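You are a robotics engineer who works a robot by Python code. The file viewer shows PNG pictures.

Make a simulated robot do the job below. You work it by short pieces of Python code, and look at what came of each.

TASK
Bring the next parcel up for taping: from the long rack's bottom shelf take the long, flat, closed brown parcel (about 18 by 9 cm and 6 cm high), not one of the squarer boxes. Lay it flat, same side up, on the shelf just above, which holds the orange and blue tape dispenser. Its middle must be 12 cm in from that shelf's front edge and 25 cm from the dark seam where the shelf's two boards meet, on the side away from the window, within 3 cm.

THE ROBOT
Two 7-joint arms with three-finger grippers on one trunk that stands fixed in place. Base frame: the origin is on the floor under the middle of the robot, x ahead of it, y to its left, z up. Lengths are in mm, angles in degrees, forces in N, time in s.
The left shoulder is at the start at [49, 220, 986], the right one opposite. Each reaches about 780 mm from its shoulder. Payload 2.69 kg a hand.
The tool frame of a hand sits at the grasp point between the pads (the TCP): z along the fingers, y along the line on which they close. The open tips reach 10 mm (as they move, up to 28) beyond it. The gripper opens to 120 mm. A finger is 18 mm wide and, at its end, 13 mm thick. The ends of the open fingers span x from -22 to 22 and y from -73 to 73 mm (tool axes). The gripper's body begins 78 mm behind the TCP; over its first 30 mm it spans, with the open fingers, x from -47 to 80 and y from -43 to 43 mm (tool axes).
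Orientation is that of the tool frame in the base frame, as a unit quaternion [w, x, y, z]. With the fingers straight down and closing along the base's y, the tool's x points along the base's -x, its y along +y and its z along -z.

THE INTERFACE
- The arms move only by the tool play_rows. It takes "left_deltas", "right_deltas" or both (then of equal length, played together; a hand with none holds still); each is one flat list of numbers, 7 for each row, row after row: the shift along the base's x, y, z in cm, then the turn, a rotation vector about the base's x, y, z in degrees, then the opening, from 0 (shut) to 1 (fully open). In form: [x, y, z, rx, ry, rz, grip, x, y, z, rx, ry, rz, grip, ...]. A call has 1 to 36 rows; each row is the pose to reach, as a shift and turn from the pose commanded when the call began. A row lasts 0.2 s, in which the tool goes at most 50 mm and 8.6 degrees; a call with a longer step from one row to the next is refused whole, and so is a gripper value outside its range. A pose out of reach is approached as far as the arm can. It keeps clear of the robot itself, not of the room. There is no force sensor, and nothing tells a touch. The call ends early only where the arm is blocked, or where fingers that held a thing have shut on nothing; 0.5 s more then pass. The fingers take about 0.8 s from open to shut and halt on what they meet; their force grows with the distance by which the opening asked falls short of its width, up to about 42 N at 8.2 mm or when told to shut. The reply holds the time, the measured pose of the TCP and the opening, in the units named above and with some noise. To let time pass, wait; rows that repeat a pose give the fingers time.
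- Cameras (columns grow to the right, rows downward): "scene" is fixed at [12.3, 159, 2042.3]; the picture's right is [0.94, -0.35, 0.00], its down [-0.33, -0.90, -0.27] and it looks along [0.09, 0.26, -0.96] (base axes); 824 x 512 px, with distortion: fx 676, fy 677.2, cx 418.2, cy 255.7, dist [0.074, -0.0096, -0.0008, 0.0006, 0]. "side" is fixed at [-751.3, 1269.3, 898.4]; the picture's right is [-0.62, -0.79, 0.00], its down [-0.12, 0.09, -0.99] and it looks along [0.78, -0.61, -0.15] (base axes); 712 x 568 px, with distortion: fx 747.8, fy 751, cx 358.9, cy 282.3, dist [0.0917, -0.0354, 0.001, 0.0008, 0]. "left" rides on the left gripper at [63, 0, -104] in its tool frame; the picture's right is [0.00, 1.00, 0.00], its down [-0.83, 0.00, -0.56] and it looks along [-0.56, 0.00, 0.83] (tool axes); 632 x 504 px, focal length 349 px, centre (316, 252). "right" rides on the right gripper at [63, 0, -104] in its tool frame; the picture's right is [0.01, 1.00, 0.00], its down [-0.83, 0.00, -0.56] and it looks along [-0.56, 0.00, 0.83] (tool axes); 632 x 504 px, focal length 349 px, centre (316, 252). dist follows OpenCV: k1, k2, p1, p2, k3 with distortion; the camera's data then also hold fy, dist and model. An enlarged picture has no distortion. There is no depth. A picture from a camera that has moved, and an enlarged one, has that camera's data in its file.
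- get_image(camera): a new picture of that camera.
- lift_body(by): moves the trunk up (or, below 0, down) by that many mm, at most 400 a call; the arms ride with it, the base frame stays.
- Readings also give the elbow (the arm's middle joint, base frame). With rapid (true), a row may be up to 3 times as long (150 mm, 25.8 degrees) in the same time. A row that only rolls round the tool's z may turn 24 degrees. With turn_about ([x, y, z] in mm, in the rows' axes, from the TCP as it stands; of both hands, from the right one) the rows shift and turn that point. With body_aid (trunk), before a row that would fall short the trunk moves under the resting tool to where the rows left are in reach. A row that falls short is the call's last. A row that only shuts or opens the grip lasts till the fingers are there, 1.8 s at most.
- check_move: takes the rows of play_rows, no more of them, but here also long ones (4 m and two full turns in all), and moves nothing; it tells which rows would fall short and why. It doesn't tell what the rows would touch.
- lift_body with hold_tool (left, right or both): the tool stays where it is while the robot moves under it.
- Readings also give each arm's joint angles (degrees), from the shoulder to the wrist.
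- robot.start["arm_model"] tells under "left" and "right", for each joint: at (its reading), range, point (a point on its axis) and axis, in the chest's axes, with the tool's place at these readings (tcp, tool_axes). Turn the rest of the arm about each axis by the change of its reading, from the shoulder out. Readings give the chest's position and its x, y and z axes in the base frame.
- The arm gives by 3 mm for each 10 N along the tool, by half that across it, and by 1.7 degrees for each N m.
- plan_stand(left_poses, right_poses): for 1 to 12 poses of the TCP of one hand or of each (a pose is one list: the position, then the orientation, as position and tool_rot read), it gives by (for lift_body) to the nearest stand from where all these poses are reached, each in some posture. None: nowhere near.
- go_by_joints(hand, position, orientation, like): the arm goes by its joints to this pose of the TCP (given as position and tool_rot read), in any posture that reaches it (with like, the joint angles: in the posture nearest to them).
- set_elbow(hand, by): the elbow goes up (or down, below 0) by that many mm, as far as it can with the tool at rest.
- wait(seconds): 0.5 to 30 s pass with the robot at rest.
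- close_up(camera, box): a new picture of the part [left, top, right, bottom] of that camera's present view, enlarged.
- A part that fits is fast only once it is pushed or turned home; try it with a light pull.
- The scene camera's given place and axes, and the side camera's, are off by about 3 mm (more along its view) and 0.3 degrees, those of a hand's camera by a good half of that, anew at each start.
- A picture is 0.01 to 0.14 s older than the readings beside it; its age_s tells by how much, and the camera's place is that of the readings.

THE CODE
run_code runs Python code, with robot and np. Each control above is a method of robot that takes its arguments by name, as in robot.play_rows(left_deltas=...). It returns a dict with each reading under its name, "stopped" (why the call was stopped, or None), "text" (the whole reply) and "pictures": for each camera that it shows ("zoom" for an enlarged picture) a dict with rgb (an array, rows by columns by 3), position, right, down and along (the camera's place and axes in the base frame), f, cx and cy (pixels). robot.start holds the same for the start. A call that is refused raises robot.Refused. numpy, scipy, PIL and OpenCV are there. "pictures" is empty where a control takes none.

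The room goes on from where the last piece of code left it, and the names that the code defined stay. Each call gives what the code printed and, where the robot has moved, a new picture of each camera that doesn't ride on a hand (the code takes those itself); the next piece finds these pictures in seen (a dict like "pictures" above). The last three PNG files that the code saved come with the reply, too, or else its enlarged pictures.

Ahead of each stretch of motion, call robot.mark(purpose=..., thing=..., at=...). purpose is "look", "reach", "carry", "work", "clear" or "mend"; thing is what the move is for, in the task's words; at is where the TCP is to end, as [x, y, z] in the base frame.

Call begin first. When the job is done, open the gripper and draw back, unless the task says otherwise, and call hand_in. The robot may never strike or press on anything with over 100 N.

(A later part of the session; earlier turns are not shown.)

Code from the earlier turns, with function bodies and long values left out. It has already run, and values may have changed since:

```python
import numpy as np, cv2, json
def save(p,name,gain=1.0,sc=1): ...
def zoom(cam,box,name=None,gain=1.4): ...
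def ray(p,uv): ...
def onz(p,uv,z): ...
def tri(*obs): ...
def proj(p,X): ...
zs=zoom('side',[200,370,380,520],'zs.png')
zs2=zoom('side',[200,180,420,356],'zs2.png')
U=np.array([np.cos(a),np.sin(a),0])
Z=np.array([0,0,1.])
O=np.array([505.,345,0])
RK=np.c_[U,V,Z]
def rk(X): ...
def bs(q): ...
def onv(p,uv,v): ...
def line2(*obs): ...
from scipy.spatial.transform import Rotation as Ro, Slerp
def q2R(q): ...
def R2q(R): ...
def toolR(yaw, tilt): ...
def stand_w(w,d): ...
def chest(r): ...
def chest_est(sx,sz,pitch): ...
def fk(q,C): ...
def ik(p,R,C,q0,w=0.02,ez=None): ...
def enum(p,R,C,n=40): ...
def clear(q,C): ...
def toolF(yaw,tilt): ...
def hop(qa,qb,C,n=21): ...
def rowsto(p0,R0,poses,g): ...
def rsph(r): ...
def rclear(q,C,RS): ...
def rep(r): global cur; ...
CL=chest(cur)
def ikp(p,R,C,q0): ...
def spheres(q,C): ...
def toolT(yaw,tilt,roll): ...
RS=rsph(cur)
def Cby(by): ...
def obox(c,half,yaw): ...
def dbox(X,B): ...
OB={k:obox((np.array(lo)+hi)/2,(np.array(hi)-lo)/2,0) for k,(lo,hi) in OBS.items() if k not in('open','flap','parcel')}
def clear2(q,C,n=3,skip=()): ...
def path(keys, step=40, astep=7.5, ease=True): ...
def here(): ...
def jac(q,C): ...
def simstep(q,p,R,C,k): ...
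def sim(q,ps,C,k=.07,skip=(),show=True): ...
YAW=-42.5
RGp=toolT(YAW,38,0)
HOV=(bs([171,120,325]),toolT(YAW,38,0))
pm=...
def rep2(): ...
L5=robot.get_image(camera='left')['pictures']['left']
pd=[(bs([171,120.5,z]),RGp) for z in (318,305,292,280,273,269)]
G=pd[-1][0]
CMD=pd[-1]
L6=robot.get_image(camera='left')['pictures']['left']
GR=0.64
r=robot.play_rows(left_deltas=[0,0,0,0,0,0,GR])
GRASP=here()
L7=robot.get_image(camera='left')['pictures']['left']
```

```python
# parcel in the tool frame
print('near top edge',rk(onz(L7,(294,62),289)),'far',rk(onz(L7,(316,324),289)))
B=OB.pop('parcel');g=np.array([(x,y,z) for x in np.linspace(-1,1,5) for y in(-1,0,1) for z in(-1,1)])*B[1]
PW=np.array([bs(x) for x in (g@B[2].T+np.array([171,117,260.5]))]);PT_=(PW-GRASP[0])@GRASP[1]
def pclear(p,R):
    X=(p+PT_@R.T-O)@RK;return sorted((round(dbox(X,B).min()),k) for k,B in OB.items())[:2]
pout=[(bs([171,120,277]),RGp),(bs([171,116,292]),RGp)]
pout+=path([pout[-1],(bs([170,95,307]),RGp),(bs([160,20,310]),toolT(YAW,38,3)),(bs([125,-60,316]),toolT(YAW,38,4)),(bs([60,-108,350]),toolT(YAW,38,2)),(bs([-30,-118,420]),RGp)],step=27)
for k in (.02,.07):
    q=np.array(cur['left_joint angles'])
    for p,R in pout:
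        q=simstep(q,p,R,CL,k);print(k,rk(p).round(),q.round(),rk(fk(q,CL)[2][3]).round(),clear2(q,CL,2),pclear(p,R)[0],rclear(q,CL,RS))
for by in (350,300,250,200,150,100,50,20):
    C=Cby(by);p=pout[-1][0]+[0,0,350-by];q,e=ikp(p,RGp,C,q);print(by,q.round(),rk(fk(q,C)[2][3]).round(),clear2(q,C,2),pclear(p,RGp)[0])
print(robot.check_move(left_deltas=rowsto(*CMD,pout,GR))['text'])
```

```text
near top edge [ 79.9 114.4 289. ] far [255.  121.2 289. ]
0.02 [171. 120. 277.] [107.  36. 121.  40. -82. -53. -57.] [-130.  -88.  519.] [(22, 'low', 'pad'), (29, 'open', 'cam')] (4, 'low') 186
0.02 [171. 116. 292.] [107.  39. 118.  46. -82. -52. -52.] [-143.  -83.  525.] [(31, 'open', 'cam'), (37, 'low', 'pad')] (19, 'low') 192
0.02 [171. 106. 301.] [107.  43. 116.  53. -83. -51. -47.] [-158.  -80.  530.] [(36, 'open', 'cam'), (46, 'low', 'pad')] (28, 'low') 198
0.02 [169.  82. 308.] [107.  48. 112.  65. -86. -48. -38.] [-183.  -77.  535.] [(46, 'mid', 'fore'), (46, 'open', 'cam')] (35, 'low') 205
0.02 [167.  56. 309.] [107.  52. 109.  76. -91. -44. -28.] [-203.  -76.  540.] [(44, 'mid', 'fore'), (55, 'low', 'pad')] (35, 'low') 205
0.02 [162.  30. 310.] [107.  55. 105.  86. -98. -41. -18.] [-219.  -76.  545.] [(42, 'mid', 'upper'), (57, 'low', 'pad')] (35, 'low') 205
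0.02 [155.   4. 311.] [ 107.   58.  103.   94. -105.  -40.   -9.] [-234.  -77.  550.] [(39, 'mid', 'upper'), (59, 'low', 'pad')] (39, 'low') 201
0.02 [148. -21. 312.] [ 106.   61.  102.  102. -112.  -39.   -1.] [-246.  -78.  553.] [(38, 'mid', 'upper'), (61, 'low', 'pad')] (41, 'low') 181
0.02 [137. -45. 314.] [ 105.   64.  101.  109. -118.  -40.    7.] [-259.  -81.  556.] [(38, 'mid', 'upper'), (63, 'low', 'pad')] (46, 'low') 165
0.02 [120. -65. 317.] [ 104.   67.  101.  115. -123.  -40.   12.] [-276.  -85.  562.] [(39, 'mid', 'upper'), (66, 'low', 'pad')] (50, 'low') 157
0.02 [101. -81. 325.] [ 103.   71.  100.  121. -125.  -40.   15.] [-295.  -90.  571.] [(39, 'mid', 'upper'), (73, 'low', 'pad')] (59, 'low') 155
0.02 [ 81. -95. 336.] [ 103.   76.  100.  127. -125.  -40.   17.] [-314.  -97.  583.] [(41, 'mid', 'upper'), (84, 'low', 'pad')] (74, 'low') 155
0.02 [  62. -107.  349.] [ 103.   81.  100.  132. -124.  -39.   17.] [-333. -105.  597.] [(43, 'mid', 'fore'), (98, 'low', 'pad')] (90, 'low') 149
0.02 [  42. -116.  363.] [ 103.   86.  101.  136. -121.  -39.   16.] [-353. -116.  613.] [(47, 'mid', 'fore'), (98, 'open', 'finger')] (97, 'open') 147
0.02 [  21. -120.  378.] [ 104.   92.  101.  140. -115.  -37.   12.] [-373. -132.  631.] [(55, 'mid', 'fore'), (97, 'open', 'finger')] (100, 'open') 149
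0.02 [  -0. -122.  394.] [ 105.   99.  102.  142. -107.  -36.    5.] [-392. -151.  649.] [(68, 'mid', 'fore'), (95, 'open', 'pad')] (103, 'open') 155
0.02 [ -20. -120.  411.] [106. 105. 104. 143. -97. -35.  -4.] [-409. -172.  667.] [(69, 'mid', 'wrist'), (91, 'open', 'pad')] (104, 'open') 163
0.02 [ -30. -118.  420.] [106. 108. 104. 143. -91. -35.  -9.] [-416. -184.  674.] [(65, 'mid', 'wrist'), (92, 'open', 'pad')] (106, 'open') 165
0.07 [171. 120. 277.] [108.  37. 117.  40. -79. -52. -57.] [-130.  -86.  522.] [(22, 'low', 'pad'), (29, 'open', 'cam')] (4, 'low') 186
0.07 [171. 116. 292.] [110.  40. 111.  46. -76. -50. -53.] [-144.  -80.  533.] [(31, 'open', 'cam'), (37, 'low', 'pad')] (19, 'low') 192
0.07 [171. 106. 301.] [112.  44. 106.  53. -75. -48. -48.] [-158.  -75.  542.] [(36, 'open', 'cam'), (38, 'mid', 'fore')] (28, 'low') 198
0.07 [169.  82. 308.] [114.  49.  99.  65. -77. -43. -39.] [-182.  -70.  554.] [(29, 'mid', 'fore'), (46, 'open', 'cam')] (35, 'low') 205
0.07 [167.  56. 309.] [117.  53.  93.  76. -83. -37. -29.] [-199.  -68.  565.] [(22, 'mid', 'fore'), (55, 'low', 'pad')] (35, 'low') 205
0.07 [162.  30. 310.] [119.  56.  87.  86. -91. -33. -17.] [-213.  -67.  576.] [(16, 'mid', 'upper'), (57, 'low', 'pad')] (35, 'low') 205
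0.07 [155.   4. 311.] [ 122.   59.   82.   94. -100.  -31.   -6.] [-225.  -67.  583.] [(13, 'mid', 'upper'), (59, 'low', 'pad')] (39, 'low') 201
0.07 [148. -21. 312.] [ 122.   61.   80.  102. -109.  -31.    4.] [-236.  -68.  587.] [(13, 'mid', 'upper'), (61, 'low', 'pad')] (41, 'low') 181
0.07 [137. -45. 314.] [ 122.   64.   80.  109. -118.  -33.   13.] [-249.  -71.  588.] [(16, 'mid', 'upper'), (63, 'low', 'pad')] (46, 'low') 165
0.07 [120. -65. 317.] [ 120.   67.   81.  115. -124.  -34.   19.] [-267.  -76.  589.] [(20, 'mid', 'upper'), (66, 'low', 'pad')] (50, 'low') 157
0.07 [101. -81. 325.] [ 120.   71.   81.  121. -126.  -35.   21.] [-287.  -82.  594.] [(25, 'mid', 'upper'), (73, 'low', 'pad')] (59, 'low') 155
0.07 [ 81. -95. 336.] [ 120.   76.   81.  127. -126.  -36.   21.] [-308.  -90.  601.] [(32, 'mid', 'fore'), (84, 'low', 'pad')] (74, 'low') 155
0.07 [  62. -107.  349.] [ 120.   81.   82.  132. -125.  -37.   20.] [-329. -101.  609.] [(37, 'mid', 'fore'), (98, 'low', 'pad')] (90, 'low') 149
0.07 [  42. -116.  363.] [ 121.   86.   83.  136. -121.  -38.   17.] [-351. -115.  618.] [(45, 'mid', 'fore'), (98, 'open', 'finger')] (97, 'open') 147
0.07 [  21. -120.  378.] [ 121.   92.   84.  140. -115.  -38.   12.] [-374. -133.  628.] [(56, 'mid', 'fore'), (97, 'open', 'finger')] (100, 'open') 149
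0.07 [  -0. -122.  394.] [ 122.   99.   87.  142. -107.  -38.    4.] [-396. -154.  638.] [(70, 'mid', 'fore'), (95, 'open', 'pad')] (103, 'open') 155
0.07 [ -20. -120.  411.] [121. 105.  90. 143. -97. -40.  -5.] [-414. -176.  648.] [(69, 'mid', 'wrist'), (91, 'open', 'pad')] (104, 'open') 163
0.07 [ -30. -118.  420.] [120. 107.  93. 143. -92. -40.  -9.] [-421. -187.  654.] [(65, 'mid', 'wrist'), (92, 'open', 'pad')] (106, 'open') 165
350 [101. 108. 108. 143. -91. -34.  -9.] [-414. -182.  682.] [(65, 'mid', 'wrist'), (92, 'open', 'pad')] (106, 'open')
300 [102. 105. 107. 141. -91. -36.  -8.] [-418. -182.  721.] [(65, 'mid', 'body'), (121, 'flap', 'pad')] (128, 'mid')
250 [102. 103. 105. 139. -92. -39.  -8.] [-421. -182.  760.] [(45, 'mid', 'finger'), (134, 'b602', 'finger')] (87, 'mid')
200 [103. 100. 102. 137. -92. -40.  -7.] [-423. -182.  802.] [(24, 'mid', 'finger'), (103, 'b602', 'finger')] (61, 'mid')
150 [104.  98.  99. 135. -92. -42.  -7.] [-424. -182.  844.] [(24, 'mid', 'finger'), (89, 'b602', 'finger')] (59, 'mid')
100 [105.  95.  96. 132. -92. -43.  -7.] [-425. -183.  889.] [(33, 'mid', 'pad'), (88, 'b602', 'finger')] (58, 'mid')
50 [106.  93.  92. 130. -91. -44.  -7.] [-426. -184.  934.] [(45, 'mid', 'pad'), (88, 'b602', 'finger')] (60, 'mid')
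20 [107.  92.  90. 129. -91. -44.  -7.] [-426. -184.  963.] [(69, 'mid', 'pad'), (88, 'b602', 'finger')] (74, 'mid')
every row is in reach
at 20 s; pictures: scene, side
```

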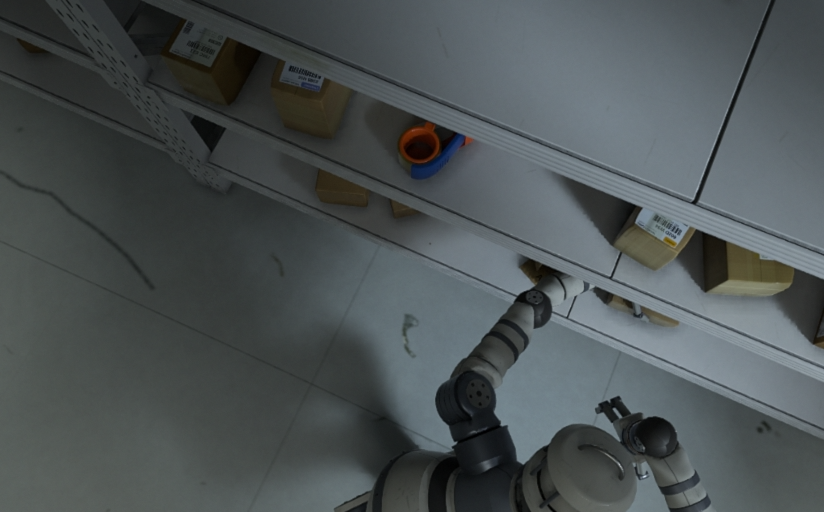

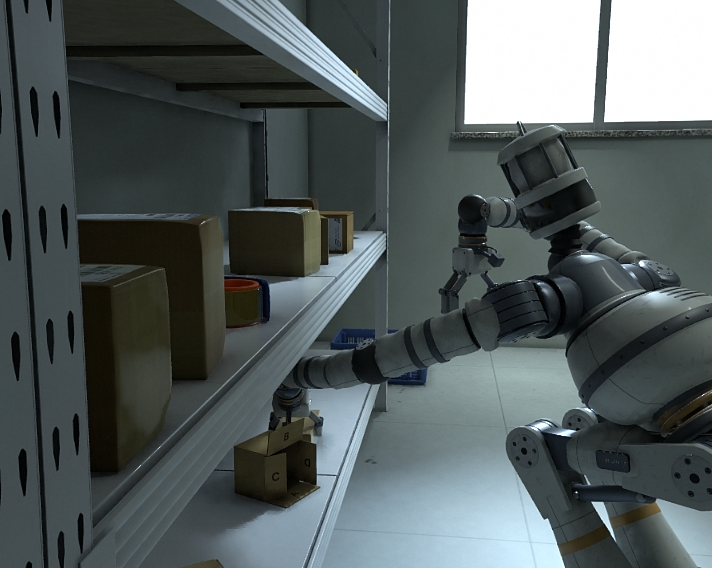

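```python
pout=[(bs([171,120,277]),RGp),(bs([171,116,292]),RGp)]
pout+=path([pout[-1],(bs([170,95,306]),toolT(YAW,38,1)),(bs([160,20,310]),toolT(YAW,39,7)),(bs([130,-55,316]),toolT(YAW,39,6)),(bs([70,-102,343]),toolT(YAW,38,2)),(bs([-5,-117,400]),RGp)],step=28)
robot.mark(purpose='carry',thing='long flat brown parcel',at=[float(x) for x in bs([-250,115,704])])
rows=rowsto(*CMD,pout,GR);c=robot.check_move(left_deltas=rows)['text'];print(len(pout),c)
if 'every row is in reach' in c:
    r=robot.play_rows(left_deltas=rows);rep(r);CMD=pout[-1];rep2()
    L8=robot.get_image(camera='left')['pictures']['left'];save(L8,'l.png',1.4);z1=zoom('side',[220,260,480,520],'z1.png',1.7);z3=zoom('scene',[480,250,700,400],'z3.png',1.7)
```

```text
16 every row is in reach
stopped None t 23.4 tcp [417.7, 261.6, 398.4] rk [  -3.8 -120.7  398.4] w 90.3
 q [  96.1  100.2  110.6  140.7 -101.7  -33.8    1.4] elbow rk [-392.9 -152.3  657.3] chest [116.9, 0.4, 650.5] pitch 47.7 [-6.0, 432.0]
 clear [(66, 'mid', 'fore'), (100, 'flap', 'finger')] right 159 [ 141.5 -289.3  580.9] z axis [ 0.442 -0.428 -0.788]
[(66, 'mid', 'fore'), (92, 'open', 'pad'), (100, 'flap', 'finger'), (122, 'disp', 'fore'), (144, 'low', 'pad')] err [ 1.2 -3.7 -1.6] [-1.1 -0.  -0.2]
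at 23 s; pictures: scene, side, l.png, z1.png, z3.png
```

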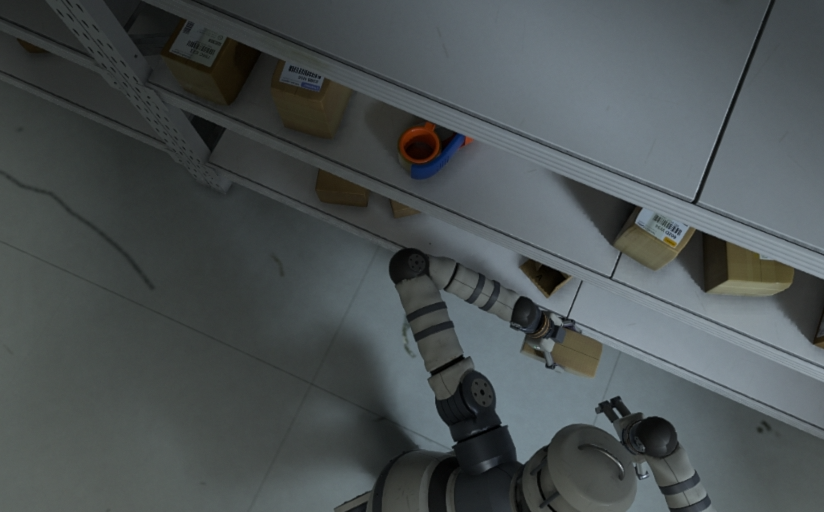

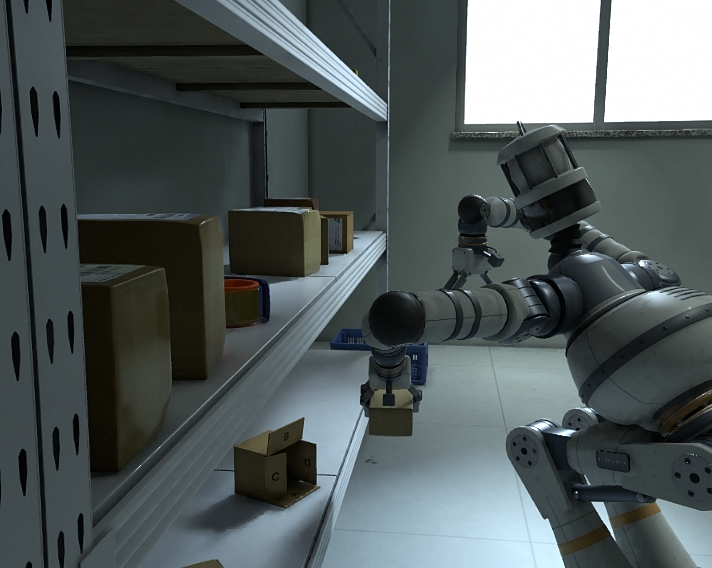

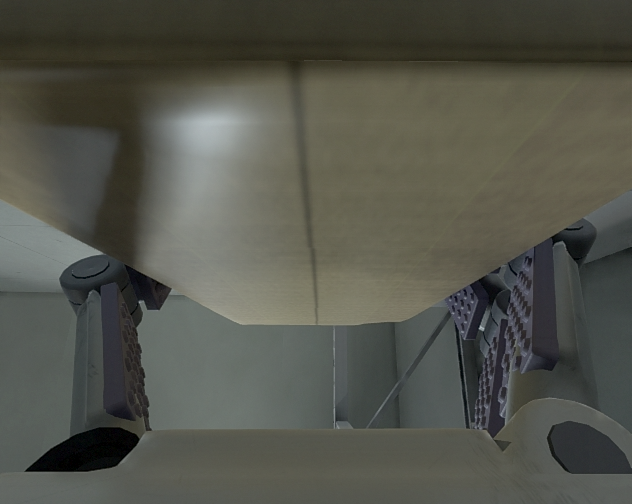

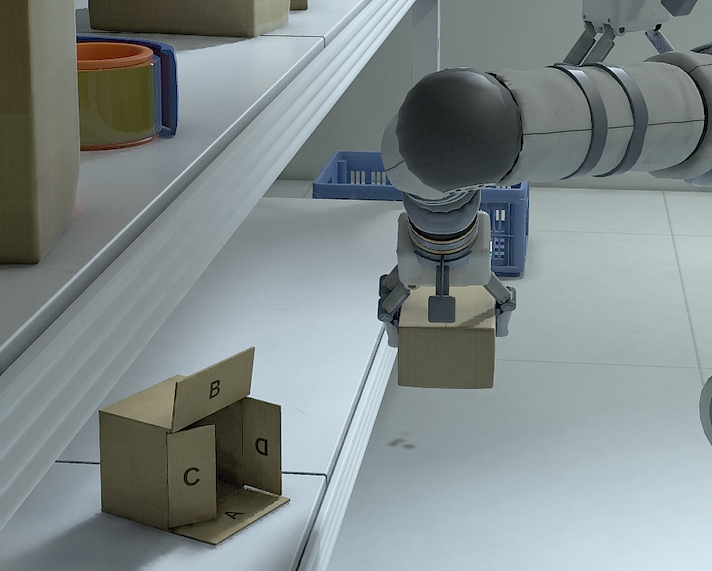

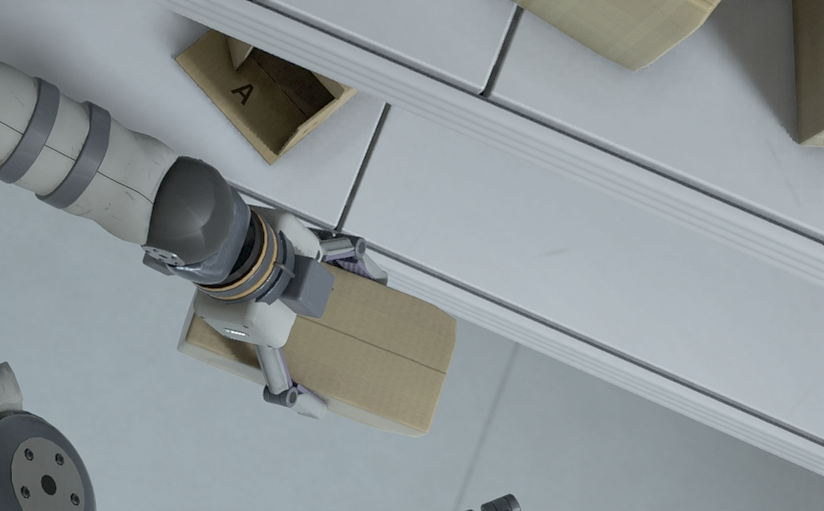

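```python
robot.mark(purpose='carry',thing='long flat brown parcel',at=[float(x) for x in bs([-250,115,704])])
r=robot.lift_body(by=350);rep(r);CMD=(CMD[0]+[0,0,350],CMD[1]);rep2()
C1=chest(cur);RS=rsph(cur)
L9=robot.get_image(camera='left')['pictures']['left'];save(L9,'l.png',1.4);z1=zoom('side',[200,140,460,360],'z1.png',1.7);z3=zoom('scene',[480,220,720,400],'z3.png',1.7)
```

```text
stopped None t 28.0 tcp [419.2, 263.8, 749.2] rk [  -4.3 -118.1  749.2] w 90.3
 q [120.5  84.6  70.1 124.4 -94.5 -40.   -3.4] elbow rk [-400.3 -164.9  980.5] chest [31.0, -0.4, 995.1] pitch 25.0 [-356.0, 82.0]
 clear [(72, 'mid', 'finger'), (85, 'b602', 'finger')] right 157 [ 141.2 -286.9  929.1] z axis [ 0.443 -0.428 -0.788]
[(67, 'mid', 'pad'), (85, 'b602', 'finger'), (97, 'top', 'fore'), (233, 'disp', 'fore'), (360, 'flap', 'pad')] err [ 0.7 -1.1 -0.8] [-1.1 -0.1 -0.1]
at 28 s; pictures: scene, side, l.png, z1.png, z3.png
```

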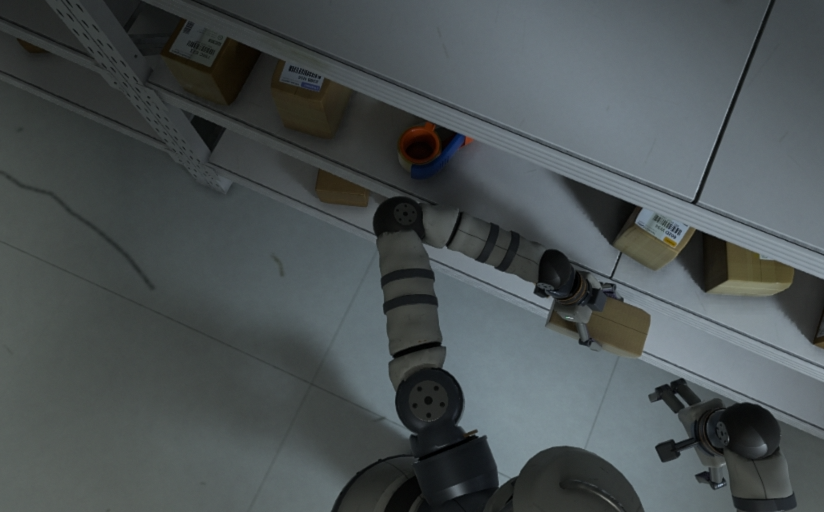

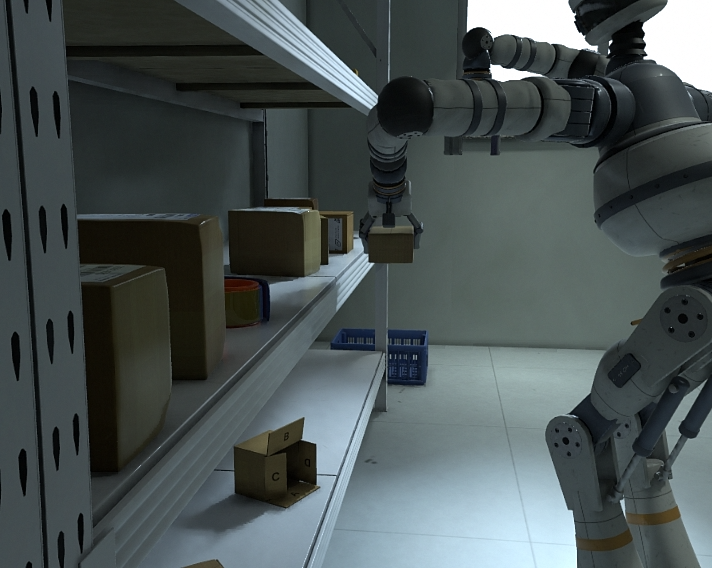

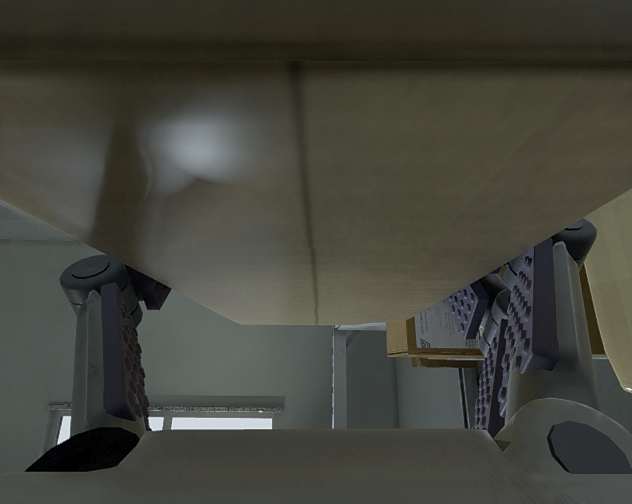

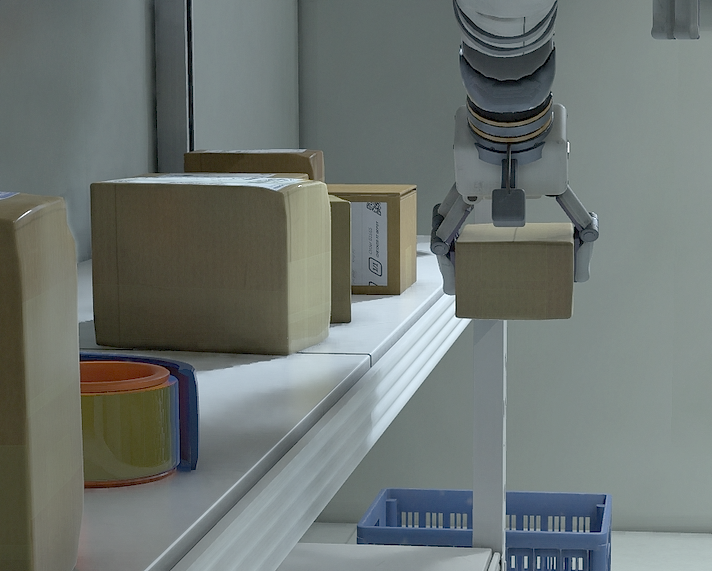

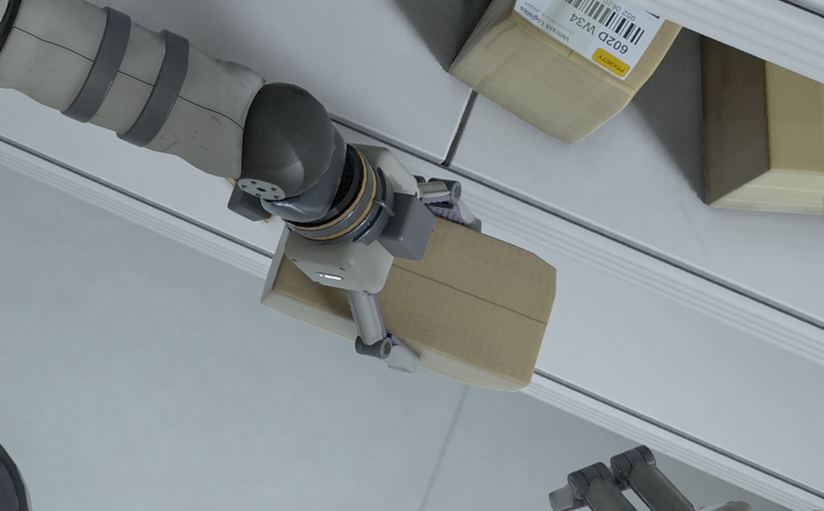

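```python
def onu(p,uv,u):
    o,d=ray(p,uv);return o+d*(u-(o-O)@U)/(d@U)
print('side: low seam',rk(onu(zs,(530,402),0)),'mid seam',rk(onu(zs2,(435,313),0)),rk(onu(z1,(367,354),0)))
print('side: parcel bottom',rk(onu(z1,(457,317),-97)),rk(onu(z1,(571,318),-93)),'top',rk(onu(z1,(572,244),-93)))
print('scene: parcel top corners',[rk(onz(z3,uv,769)) for uv in ((274,289),(528,386),(546,323))],'seam',rk(onz(z3,(446,164),667)),rk(onz(z3,(474,93),667)))
print('scene: near finger knuckle',rk(onz(z3,(372,347),772)))
YP=45.5
def pR(yaw): return Ro.from_euler('z',yaw-YAW,degrees=True).as_matrix()@RGp
pc=path([CMD,(bs([-100,-90,755]),pR(-25)),(bs([-185,-25,755]),pR(3)),(bs([-235,60,750]),pR(31)),(bs([-250,112,738]),pR(44)),(bs([-250,119,724]),pR(YP))],step=28,astep=6.5)
for k in (0,.1):
    q=np.array(cur['left_joint angles'])
    for p,R in pc:
        q=simstep(q,p,R,C1,k);print(k,rk(p).round(),q.round(),rk(fk(q,C1)[2][3]).round(),clear2(q,C1,3),pclear(p,R))
print(robot.check_move(left_deltas=rowsto(*CMD,pc,GR))['text'])
```

```text
side: low seam [  0.    1.4 233.3] mid seam [ -0.    0.8 669.4] [ -0.    1.3 669.5]
side: parcel bottom [-97. -81. 713.] [ -93.  -166.2  713. ] top [ -93.  -166.3  768.4]
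scene: parcel top corners [array([ -89.3, -162.5,  769. ]), array([  86.6, -154. ,  769. ]), array([  83.7, -109.4,  769. ])] seam [  2.6   1.5 667. ] [  3.1  61.3 667. ]
scene: near finger knuckle [ -16.5 -172.8  772. ]
0 [ -19. -115.  751.] [121.  88.  70. 127. -97. -41.  -2.] [-414. -175.  981.] [(69, 'mid', 'pad'), (84, 'b602', 'finger'), (104, 'top', 'fore')] [(70, 'mid'), (114, 'b602')]
0 [ -46. -110.  753.] [121.  94.  70. 129. -99. -42.   0.] [-437. -195.  978.] [(69, 'mid', 'pad'), (85, 'b602', 'pad'), (116, 'top', 'wrist')] [(63, 'mid'), (103, 'b602')]
0 [ -72. -103.  754.] [ 121.  100.   71.  131. -100.  -43.    2.] [-458. -216.  975.] [(69, 'mid', 'pad'), (87, 'b602', 'pad'), (118, 'top', 'wrist')] [(57, 'mid'), (89, 'b602')]
0 [-98. -92. 755.] [ 121.  105.   71.  132. -102.  -44.    4.] [-473. -236.  972.] [(67, 'mid', 'pad'), (98, 'b602', 'pad'), (119, 'top', 'wrist')] [(51, 'mid'), (71, 'b602')]
0 [-120.  -77.  755.] [ 121.  108.   72.  132. -105.  -44.    8.] [-483. -251.  970.] [(66, 'mid', 'pad'), (117, 'b602', 'pad'), (118, 'top', 'wrist')] [(51, 'mid'), (60, 'b602')]
0 [-141.  -62.  755.] [ 121.  111.   72.  132. -107.  -45.   12.] [-490. -263.  969.] [(66, 'mid', 'pad'), (117, 'top', 'wrist'), (136, 'b602', 'pad')] [(50, 'mid'), (71, 'b602')]
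0 [-160.  -48.  755.] [ 122.  113.   72.  131. -111.  -46.   17.] [-495. -271.  967.] [(66, 'mid', 'pad'), (116, 'top', 'wrist'), (122, 'disp', 'finger')] [(50, 'mid'), (79, 'b602')]
0 [-177.  -33.  755.] [ 122.  114.   72.  130. -114.  -47.   23.] [-497. -276.  966.] [(66, 'mid', 'pad'), (102, 'disp', 'finger'), (113, 'top', 'wrist')] [(49, 'mid'), (79, 'b602')]
0 [-193.  -16.  755.] [ 123.  114.   72.  128. -117.  -49.   29.] [-497. -276.  964.] [(65, 'mid', 'pad'), (83, 'disp', 'finger'), (109, 'top', 'wrist')] [(48, 'mid'), (81, 'b602')]
0 [-206.    2.  754.] [ 124.  113.   71.  126. -120.  -50.   36.] [-495. -272.  964.] [(65, 'mid', 'pad'), (68, 'disp', 'finger'), (103, 'top', 'wrist')] [(48, 'mid'), (94, 'b602')]
0 [-217.   21.  753.] [ 125.  111.   70.  123. -123.  -52.   42.] [-490. -263.  964.] [(56, 'disp', 'finger'), (64, 'mid', 'pad'), (96, 'top', 'wrist')] [(47, 'mid'), (81, 'disp')]
0 [-227.   42.  752.] [ 126.  109.   69.  120. -126.  -54.   49.] [-483. -251.  964.] [(46, 'disp', 'finger'), (62, 'mid', 'pad'), (89, 'top', 'wrist')] [(45, 'mid'), (69, 'disp')]
0 [-237.   64.  750.] [ 126.  105.   68.  115. -128.  -56.   55.] [-474. -238.  966.] [(37, 'disp', 'pad'), (60, 'mid', 'pad'), (83, 'top', 'wrist')] [(43, 'mid'), (59, 'disp')]
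0 [-245.   88.  746.] [ 127.  101.   67.  110. -129.  -57.   60.] [-461. -222.  969.] [(30, 'disp', 'pad'), (57, 'mid', 'pad'), (78, 'top', 'wrist')] [(39, 'mid'), (55, 'disp')]
0 [-250.  113.  737.] [ 126.   96.   65.  103. -130.  -57.   66.] [-444. -202.  974.] [(24, 'disp', 'finger'), (47, 'mid', 'pad'), (83, 'top', 'fore')] [(30, 'mid'), (54, 'disp')]
0 [-250.  119.  724.] [ 125.   94.   63.  100. -131.  -55.   69.] [-437. -196.  975.] [(19, 'disp', 'finger'), (35, 'mid', 'pad'), (90, 'top', 'fore')] [(17, 'mid'), (55, 'disp')]
0.1 [ -19. -115.  751.] [120.  88.  71. 127. -97. -41.  -2.] [-414. -175.  981.] [(69, 'mid', 'pad'), (84, 'b602', 'finger'), (104, 'top', 'fore')] [(70, 'mid'), (114, 'b602')]
0.1 [ -46. -110.  753.] [119.  94.  73. 129. -99. -42.   0.] [-437. -195.  979.] [(69, 'mid', 'pad'), (85, 'b602', 'pad'), (116, 'top', 'wrist')] [(63, 'mid'), (103, 'b602')]
0.1 [ -72. -103.  754.] [ 116.  100.   75.  131. -100.  -42.    2.] [-457. -216.  979.] [(69, 'mid', 'pad'), (87, 'b602', 'pad'), (118, 'top', 'wrist')] [(57, 'mid'), (89, 'b602')]
0.1 [-98. -92. 755.] [ 114.  104.   77.  132. -102.  -42.    5.] [-472. -234.  981.] [(67, 'mid', 'pad'), (98, 'b602', 'pad'), (119, 'top', 'wrist')] [(51, 'mid'), (71, 'b602')]
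0.1 [-120.  -77.  755.] [ 111.  108.   80.  132. -104.  -41.    9.] [-482. -248.  986.] [(66, 'mid', 'pad'), (117, 'b602', 'pad'), (118, 'top', 'wrist')] [(51, 'mid'), (60, 'b602')]
0.1 [-141.  -62.  755.] [ 108.  110.   81.  132. -107.  -40.   14.] [-488. -258.  991.] [(66, 'mid', 'pad'), (117, 'top', 'wrist'), (136, 'b602', 'pad')] [(50, 'mid'), (71, 'b602')]
0.1 [-160.  -48.  755.] [ 106.  112.   83.  131. -111.  -40.   21.] [-492. -265.  995.] [(66, 'mid', 'pad'), (116, 'top', 'wrist'), (122, 'disp', 'finger')] [(50, 'mid'), (79, 'b602')]
0.1 [-177.  -33.  755.] [ 105.  112.   84.  130. -114.  -40.   28.] [-494. -268.  999.] [(66, 'mid', 'pad'), (102, 'disp', 'finger'), (113, 'top', 'wrist')] [(49, 'mid'), (79, 'b602')]
0.1 [-193.  -16.  755.] [ 104.  113.   85.  128. -117.  -41.   34.] [-494. -268. 1001.] [(65, 'mid', 'pad'), (83, 'disp', 'finger'), (109, 'top', 'wrist')] [(48, 'mid'), (81, 'b602')]
0.1 [-206.    2.  754.] [ 103.  111.   86.  126. -121.  -43.   42.] [-491. -264. 1001.] [(65, 'mid', 'pad'), (68, 'disp', 'finger'), (103, 'top', 'wrist')] [(48, 'mid'), (94, 'b602')]
0.1 [-217.   21.  753.] [ 102.  110.   86.  123. -124.  -45.   48.] [-486. -255. 1000.] [(56, 'disp', 'finger'), (64, 'mid', 'pad'), (96, 'top', 'wrist')] [(47, 'mid'), (81, 'disp')]
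0.1 [-227.   42.  752.] [ 102.  107.   87.  120. -126.  -48.   54.] [-479. -244.  998.] [(46, 'disp', 'finger'), (62, 'mid', 'pad'), (89, 'top', 'wrist')] [(45, 'mid'), (69, 'disp')]
0.1 [-237.   64.  750.] [ 102.  104.   88.  115. -127.  -51.   60.] [-471. -232.  996.] [(37, 'disp', 'pad'), (60, 'mid', 'pad'), (83, 'top', 'wrist')] [(43, 'mid'), (59, 'disp')]
0.1 [-245.   88.  746.] [ 101.  100.   88.  110. -128.  -53.   64.] [-458. -217.  991.] [(30, 'disp', 'pad'), (57, 'mid', 'pad'), (78, 'top', 'wrist')] [(39, 'mid'), (55, 'disp')]
0.1 [-250.  113.  737.] [ 101.   95.   88.  103. -129.  -54.   68.] [-442. -200.  985.] [(24, 'disp', 'finger'), (47, 'mid', 'pad'), (81, 'top', 'fore')] [(30, 'mid'), (54, 'disp')]
0.1 [-250.  119.  724.] [ 100.   94.   87.  100. -130.  -53.   71.] [-436. -194.  982.] [(19, 'disp', 'finger'), (35, 'mid', 'pad'), (88, 'top', 'fore')] [(17, 'mid'), (55, 'disp')]
every row is in reach
at 28 s; pictures: scene, side
```

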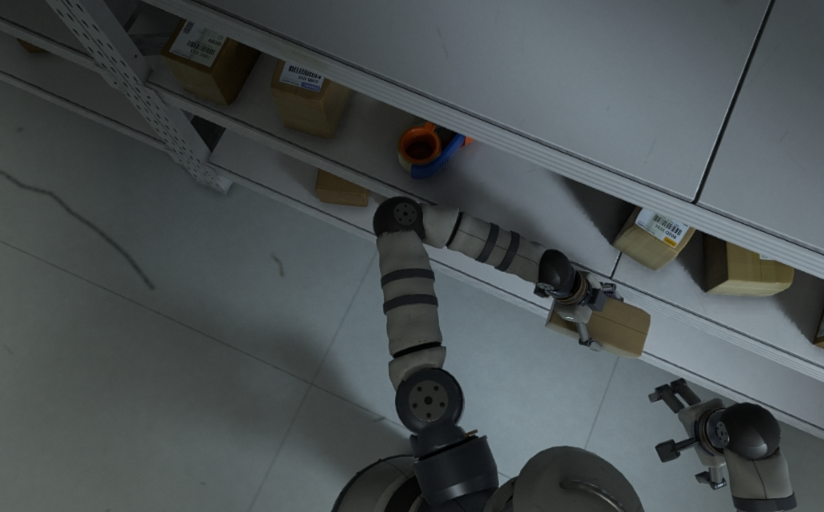

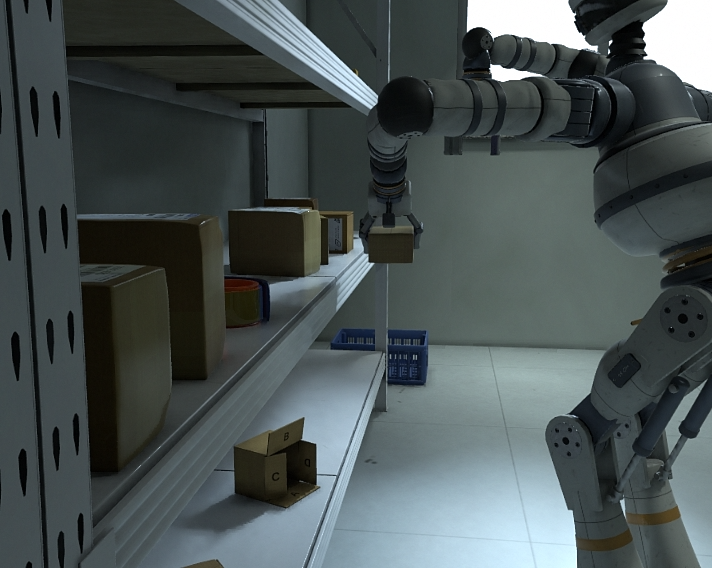

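```python
robot.mark(purpose='carry',thing='long flat brown parcel',at=[float(x) for x in bs([-250,119,705])])
r=robot.play_rows(left_deltas=rowsto(*CMD,pc,GR));rep(r);CMD=pc[-1];rep2()
L10=robot.get_image(camera='left')['pictures']['left'];save(L10,'l.png',1.4);z1=zoom('side',[180,180,400,356],'z1.png',1.7);z3=zoom('scene',[380,90,680,300],'z3.png',1.7)
print('parcel up axis',(here()[1]@GRASP[1].T@Z).round(3))
```

```text
stopped None t 31.7 tcp [410.5, 602.7, 724.2] rk [-248.   117.6  724.2] w 90.3
 q [ 125.8   94.6   63.1  100.7 -129.8  -54.2   69.2] elbow rk [-439.6 -198.4  973.8] chest [31.1, -0.4, 995.1] pitch 25.0 [-356.0, 82.0]
 clear [(20, 'disp', 'finger'), (39, 'mid', 'finger')] right 267 [ 141.5 -288.7  930.4] z axis [ 0.444  0.426 -0.788]
[(20, 'disp', 'finger'), (35, 'mid', 'pad'), (89, 'top', 'fore'), (141, 'b602', 'finger'), (333, 'flap', 'pad')] err [ 2.  -1.4  0.2] [-0.1 -1.3 -0. ]
parcel up axis [-0.002 -0.002  1.   ]
at 32 s; pictures: scene, side, l.png, z1.png, z3.png
```

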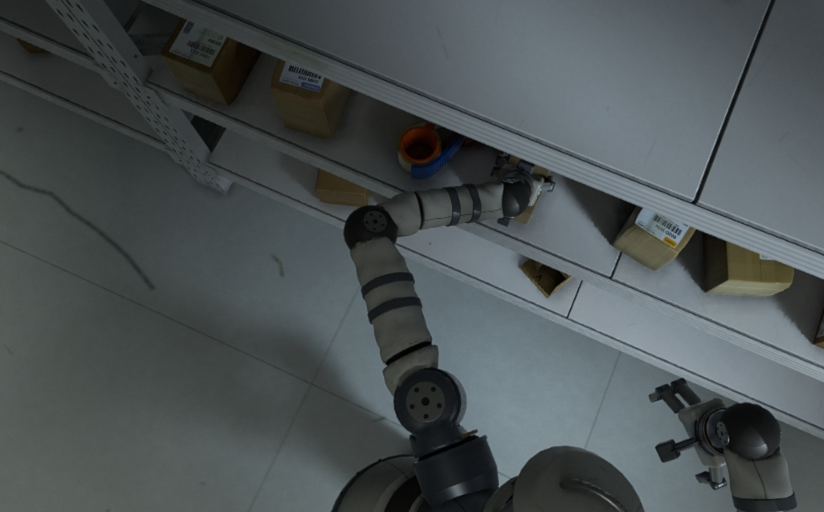

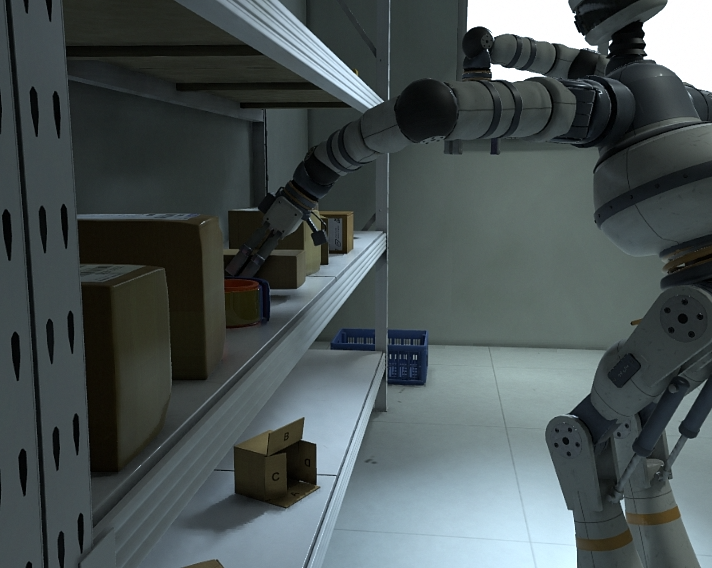

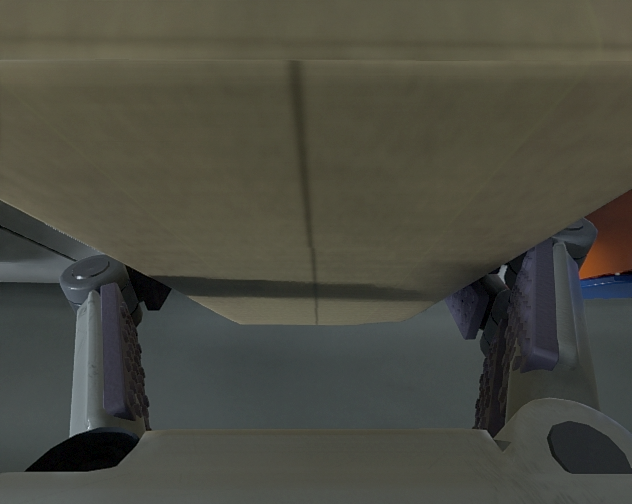

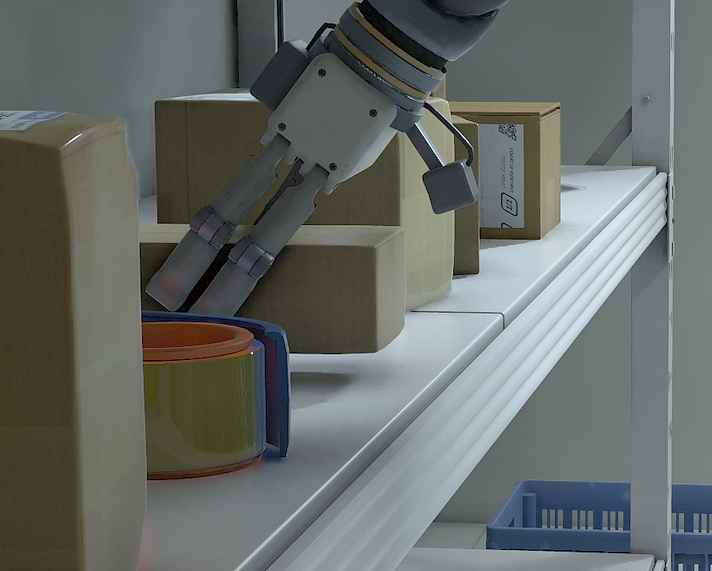

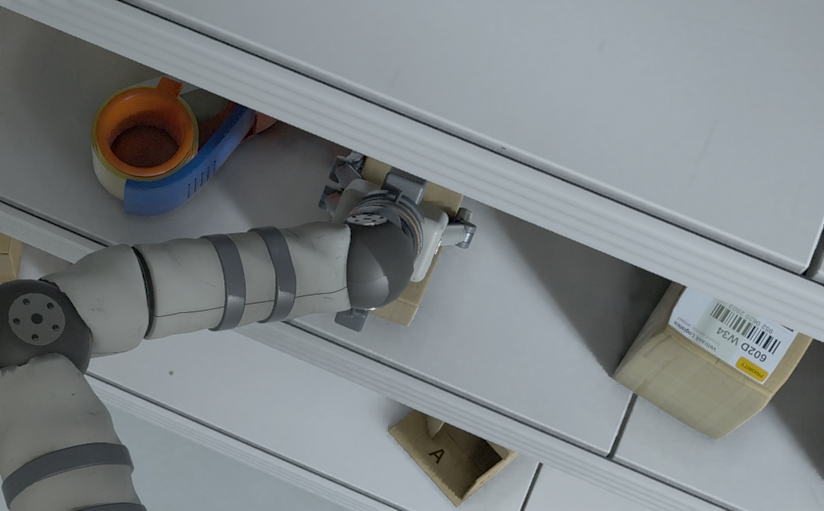

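```python
print('front right bottom corner',rk(onz(z3,(409,326),688)),'seam',rk(onz(z3,(612,454),669)),'side front-left bottom',rk(onu(z1,(374,352),-293)))
pl=[(bs([-251.5,120,z]),pR(YP)) for z in (718,711,706.5,704.3)]
robot.mark(purpose='carry',thing='long flat brown parcel',at=[float(x) for x in pl[-1][0]])
r=robot.play_rows(left_deltas=rowsto(*CMD,pl,GR));rep(r);CMD=pl[-1];rep2()
L11=robot.get_image(camera='left')['pictures']['left'];save(L11,'l.png',1.4);z1=zoom('side',[220,230,340,326],'z1.png',1.7)
```

```text
front right bottom corner [-198.5   32.   688. ] seam [  2.9   3.4 669. ] side front-left bottom [-293.    26.   690.9]
stopped None t 32.9 tcp [410.6, 605.7, 706.3] rk [-250.1  119.8  706.3] w 90.3
 q [ 124.2   93.2   60.6   98.9 -131.6  -50.5   71.9] elbow rk [-435.3 -190.9  975.9] chest [30.7, -0.7, 995.2] pitch 24.9 [-356.0, 82.0]
 clear [(17, 'disp', 'finger'), (21, 'mid', 'finger')] right 267 [ 141.5 -289.   930.5] z axis [ 0.442  0.426 -0.789]
[(17, 'disp', 'finger'), (17, 'mid', 'pad'), (100, 'top', 'fore'), (142, 'b602', 'finger'), (315, 'flap', 'pad')] err [ 1.4 -0.2  2. ] [-0.2 -1.2 -0. ]
at 33 s; pictures: scene, side, l.png, z1.png
```

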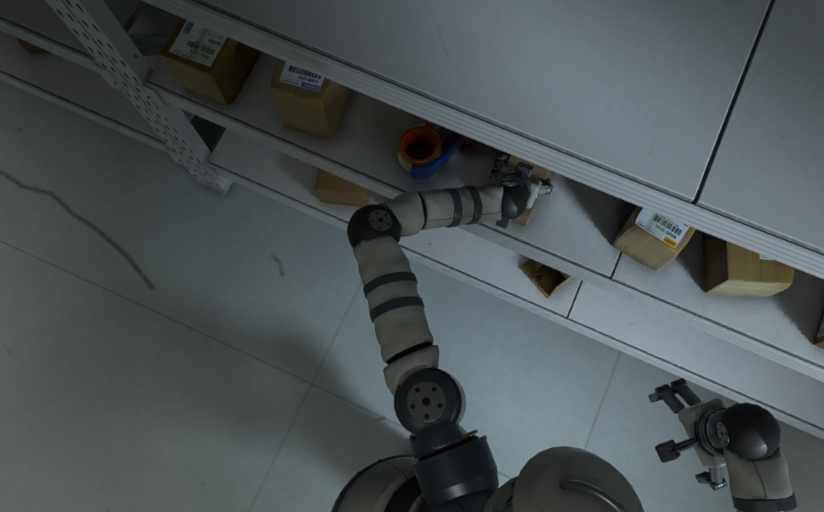

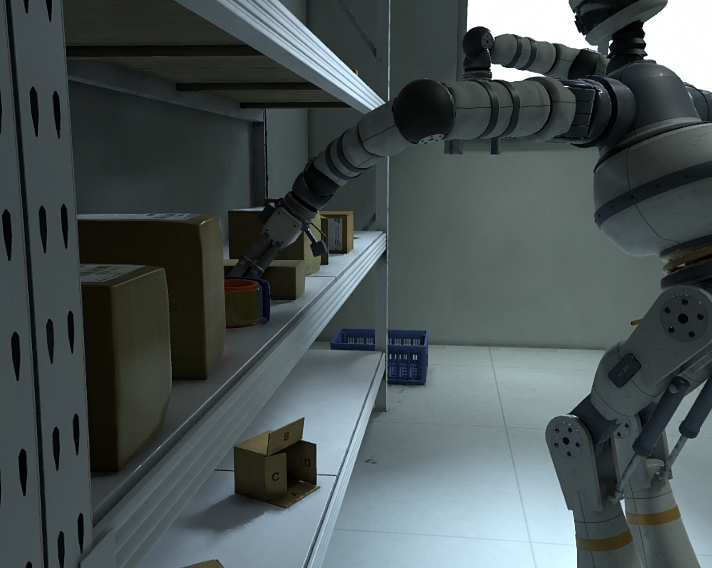

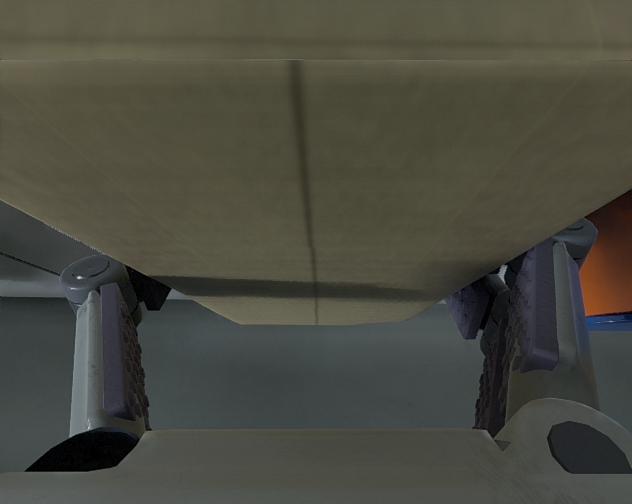

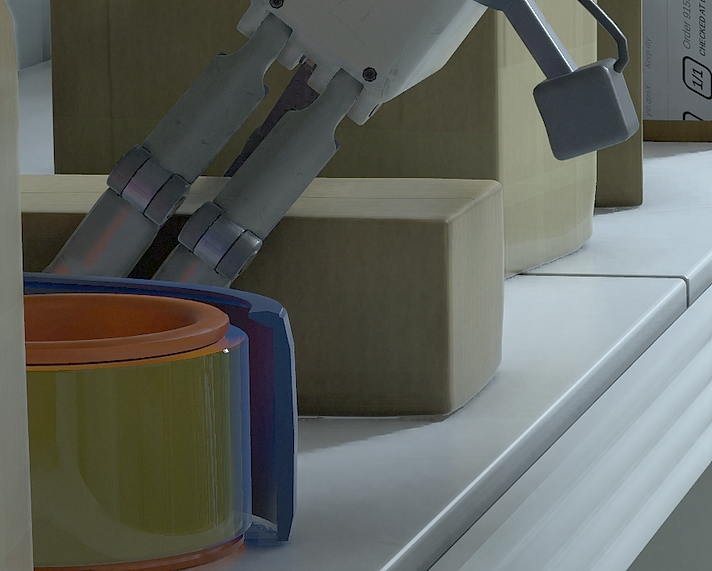

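```python
END=bs([-250,-20,805])
pb=path([CMD,(bs([-251.5,100,742]),pR(YP)),(bs([-251,50,785]),pR(YP)),(END,pR(YP))],step=22)
q=sim(np.array(cur['left_joint angles']),pb,C1,k=.05)
rows=rowsto(*CMD,pb,1);c=robot.check_move(left_deltas=rows)['text'];print(c)
if 'every row is in reach' in c:
    robot.mark(purpose='clear',thing='long flat brown parcel',at=[float(x) for x in END])
    r=robot.play_rows(left_deltas=[0,0,0,0,0,0,1]+rows);rep(r);CMD=pb[-1]
    L12=robot.get_image(camera='left')['pictures']['left'];save(L12,'l.png',1.4);z1=zoom('side',[220,230,340,326],'z1.png',1.7);z3=zoom('scene',[380,90,680,300],'z3.png',1.7)
```

```text
[-252.  116.  714.] [ 123.   94.   63.  100. -132.  -53.   71.] [-437. -196.  974.] [(15, 'disp', 'finger'), (24, 'mid', 'pad'), (97, 'top', 'fore')]
   [-252.  107.  732.] [ 124.   96.   66.  104. -131.  -57.   69.] [-446. -204.  974.] [(20, 'disp', 'finger'), (42, 'mid', 'pad'), (89, 'top', 'fore')]
   [-252.   95.  748.] [ 124.   99.   70.  108. -131.  -61.   68.] [-454. -212.  974.] [(26, 'disp', 'pad'), (59, 'mid', 'pad'), (75, 'top', 'wrist')]
   [-251.   81.  763.] [ 123.  101.   73.  113. -130.  -65.   68.] [-461. -221.  974.] [(26, 'disp', 'pad'), (65, 'top', 'wrist'), (74, 'mid', 'pad')]
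   [-251.   66.  776.] [ 122.  103.   76.  117. -129.  -68.   68.] [-468. -229.  975.] [(30, 'disp', 'pad'), (60, 'top', 'wrist'), (86, 'mid', 'pad')]
   [-251.   48.  786.] [ 121.  105.   79.  122. -129.  -71.   69.] [-475. -238.  976.] [(36, 'disp', 'pad'), (63, 'top', 'wrist'), (96, 'mid', 'pad')]
   [-251.   29.  794.] [ 120.  108.   82.  126. -129.  -73.   71.] [-481. -247.  978.] [(45, 'disp', 'pad'), (71, 'top', 'wrist'), (104, 'mid', 'pad')]
   [-250.   10.  800.] [ 118.  110.   84.  131. -128.  -75.   72.] [-487. -256.  980.] [(59, 'disp', 'pad'), (84, 'top', 'wrist'), (110, 'mid', 'pad')]
   [-250.  -10.  804.] [ 117.  112.   86.  136. -128.  -77.   74.] [-492. -266.  982.] [(73, 'disp', 'pad'), (100, 'top', 'wrist'), (115, 'mid', 'pad')]
   [-250.  -20.  805.] [ 115.  113.   88.  138. -128.  -78.   76.] [-495. -270.  985.] [(80, 'disp', 'pad'), (108, 'top', 'wrist'), (117, 'mid', 'pad')]
every row is in reach
stopped None t 36.0 tcp [313.6, 503.5, 805.3] rk [-247.6  -21.1  805.3] w 119.4
 q [ 130.9  114.    76.4  138.4 -128.9  -81.7   71.7] elbow rk [-492.1 -271.5  952.6] chest [30.9, -0.5, 995.1] pitch 25.0 [-356.0, 82.0]
 clear [(82, 'disp', 'finger'), (110, 'top', 'wrist')] right 266 [ 141.4 -288.8  930.5] z axis [ 0.444  0.426 -0.788]
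at 36 s; pictures: scene, side, l.png, z1.png, z3.png
```

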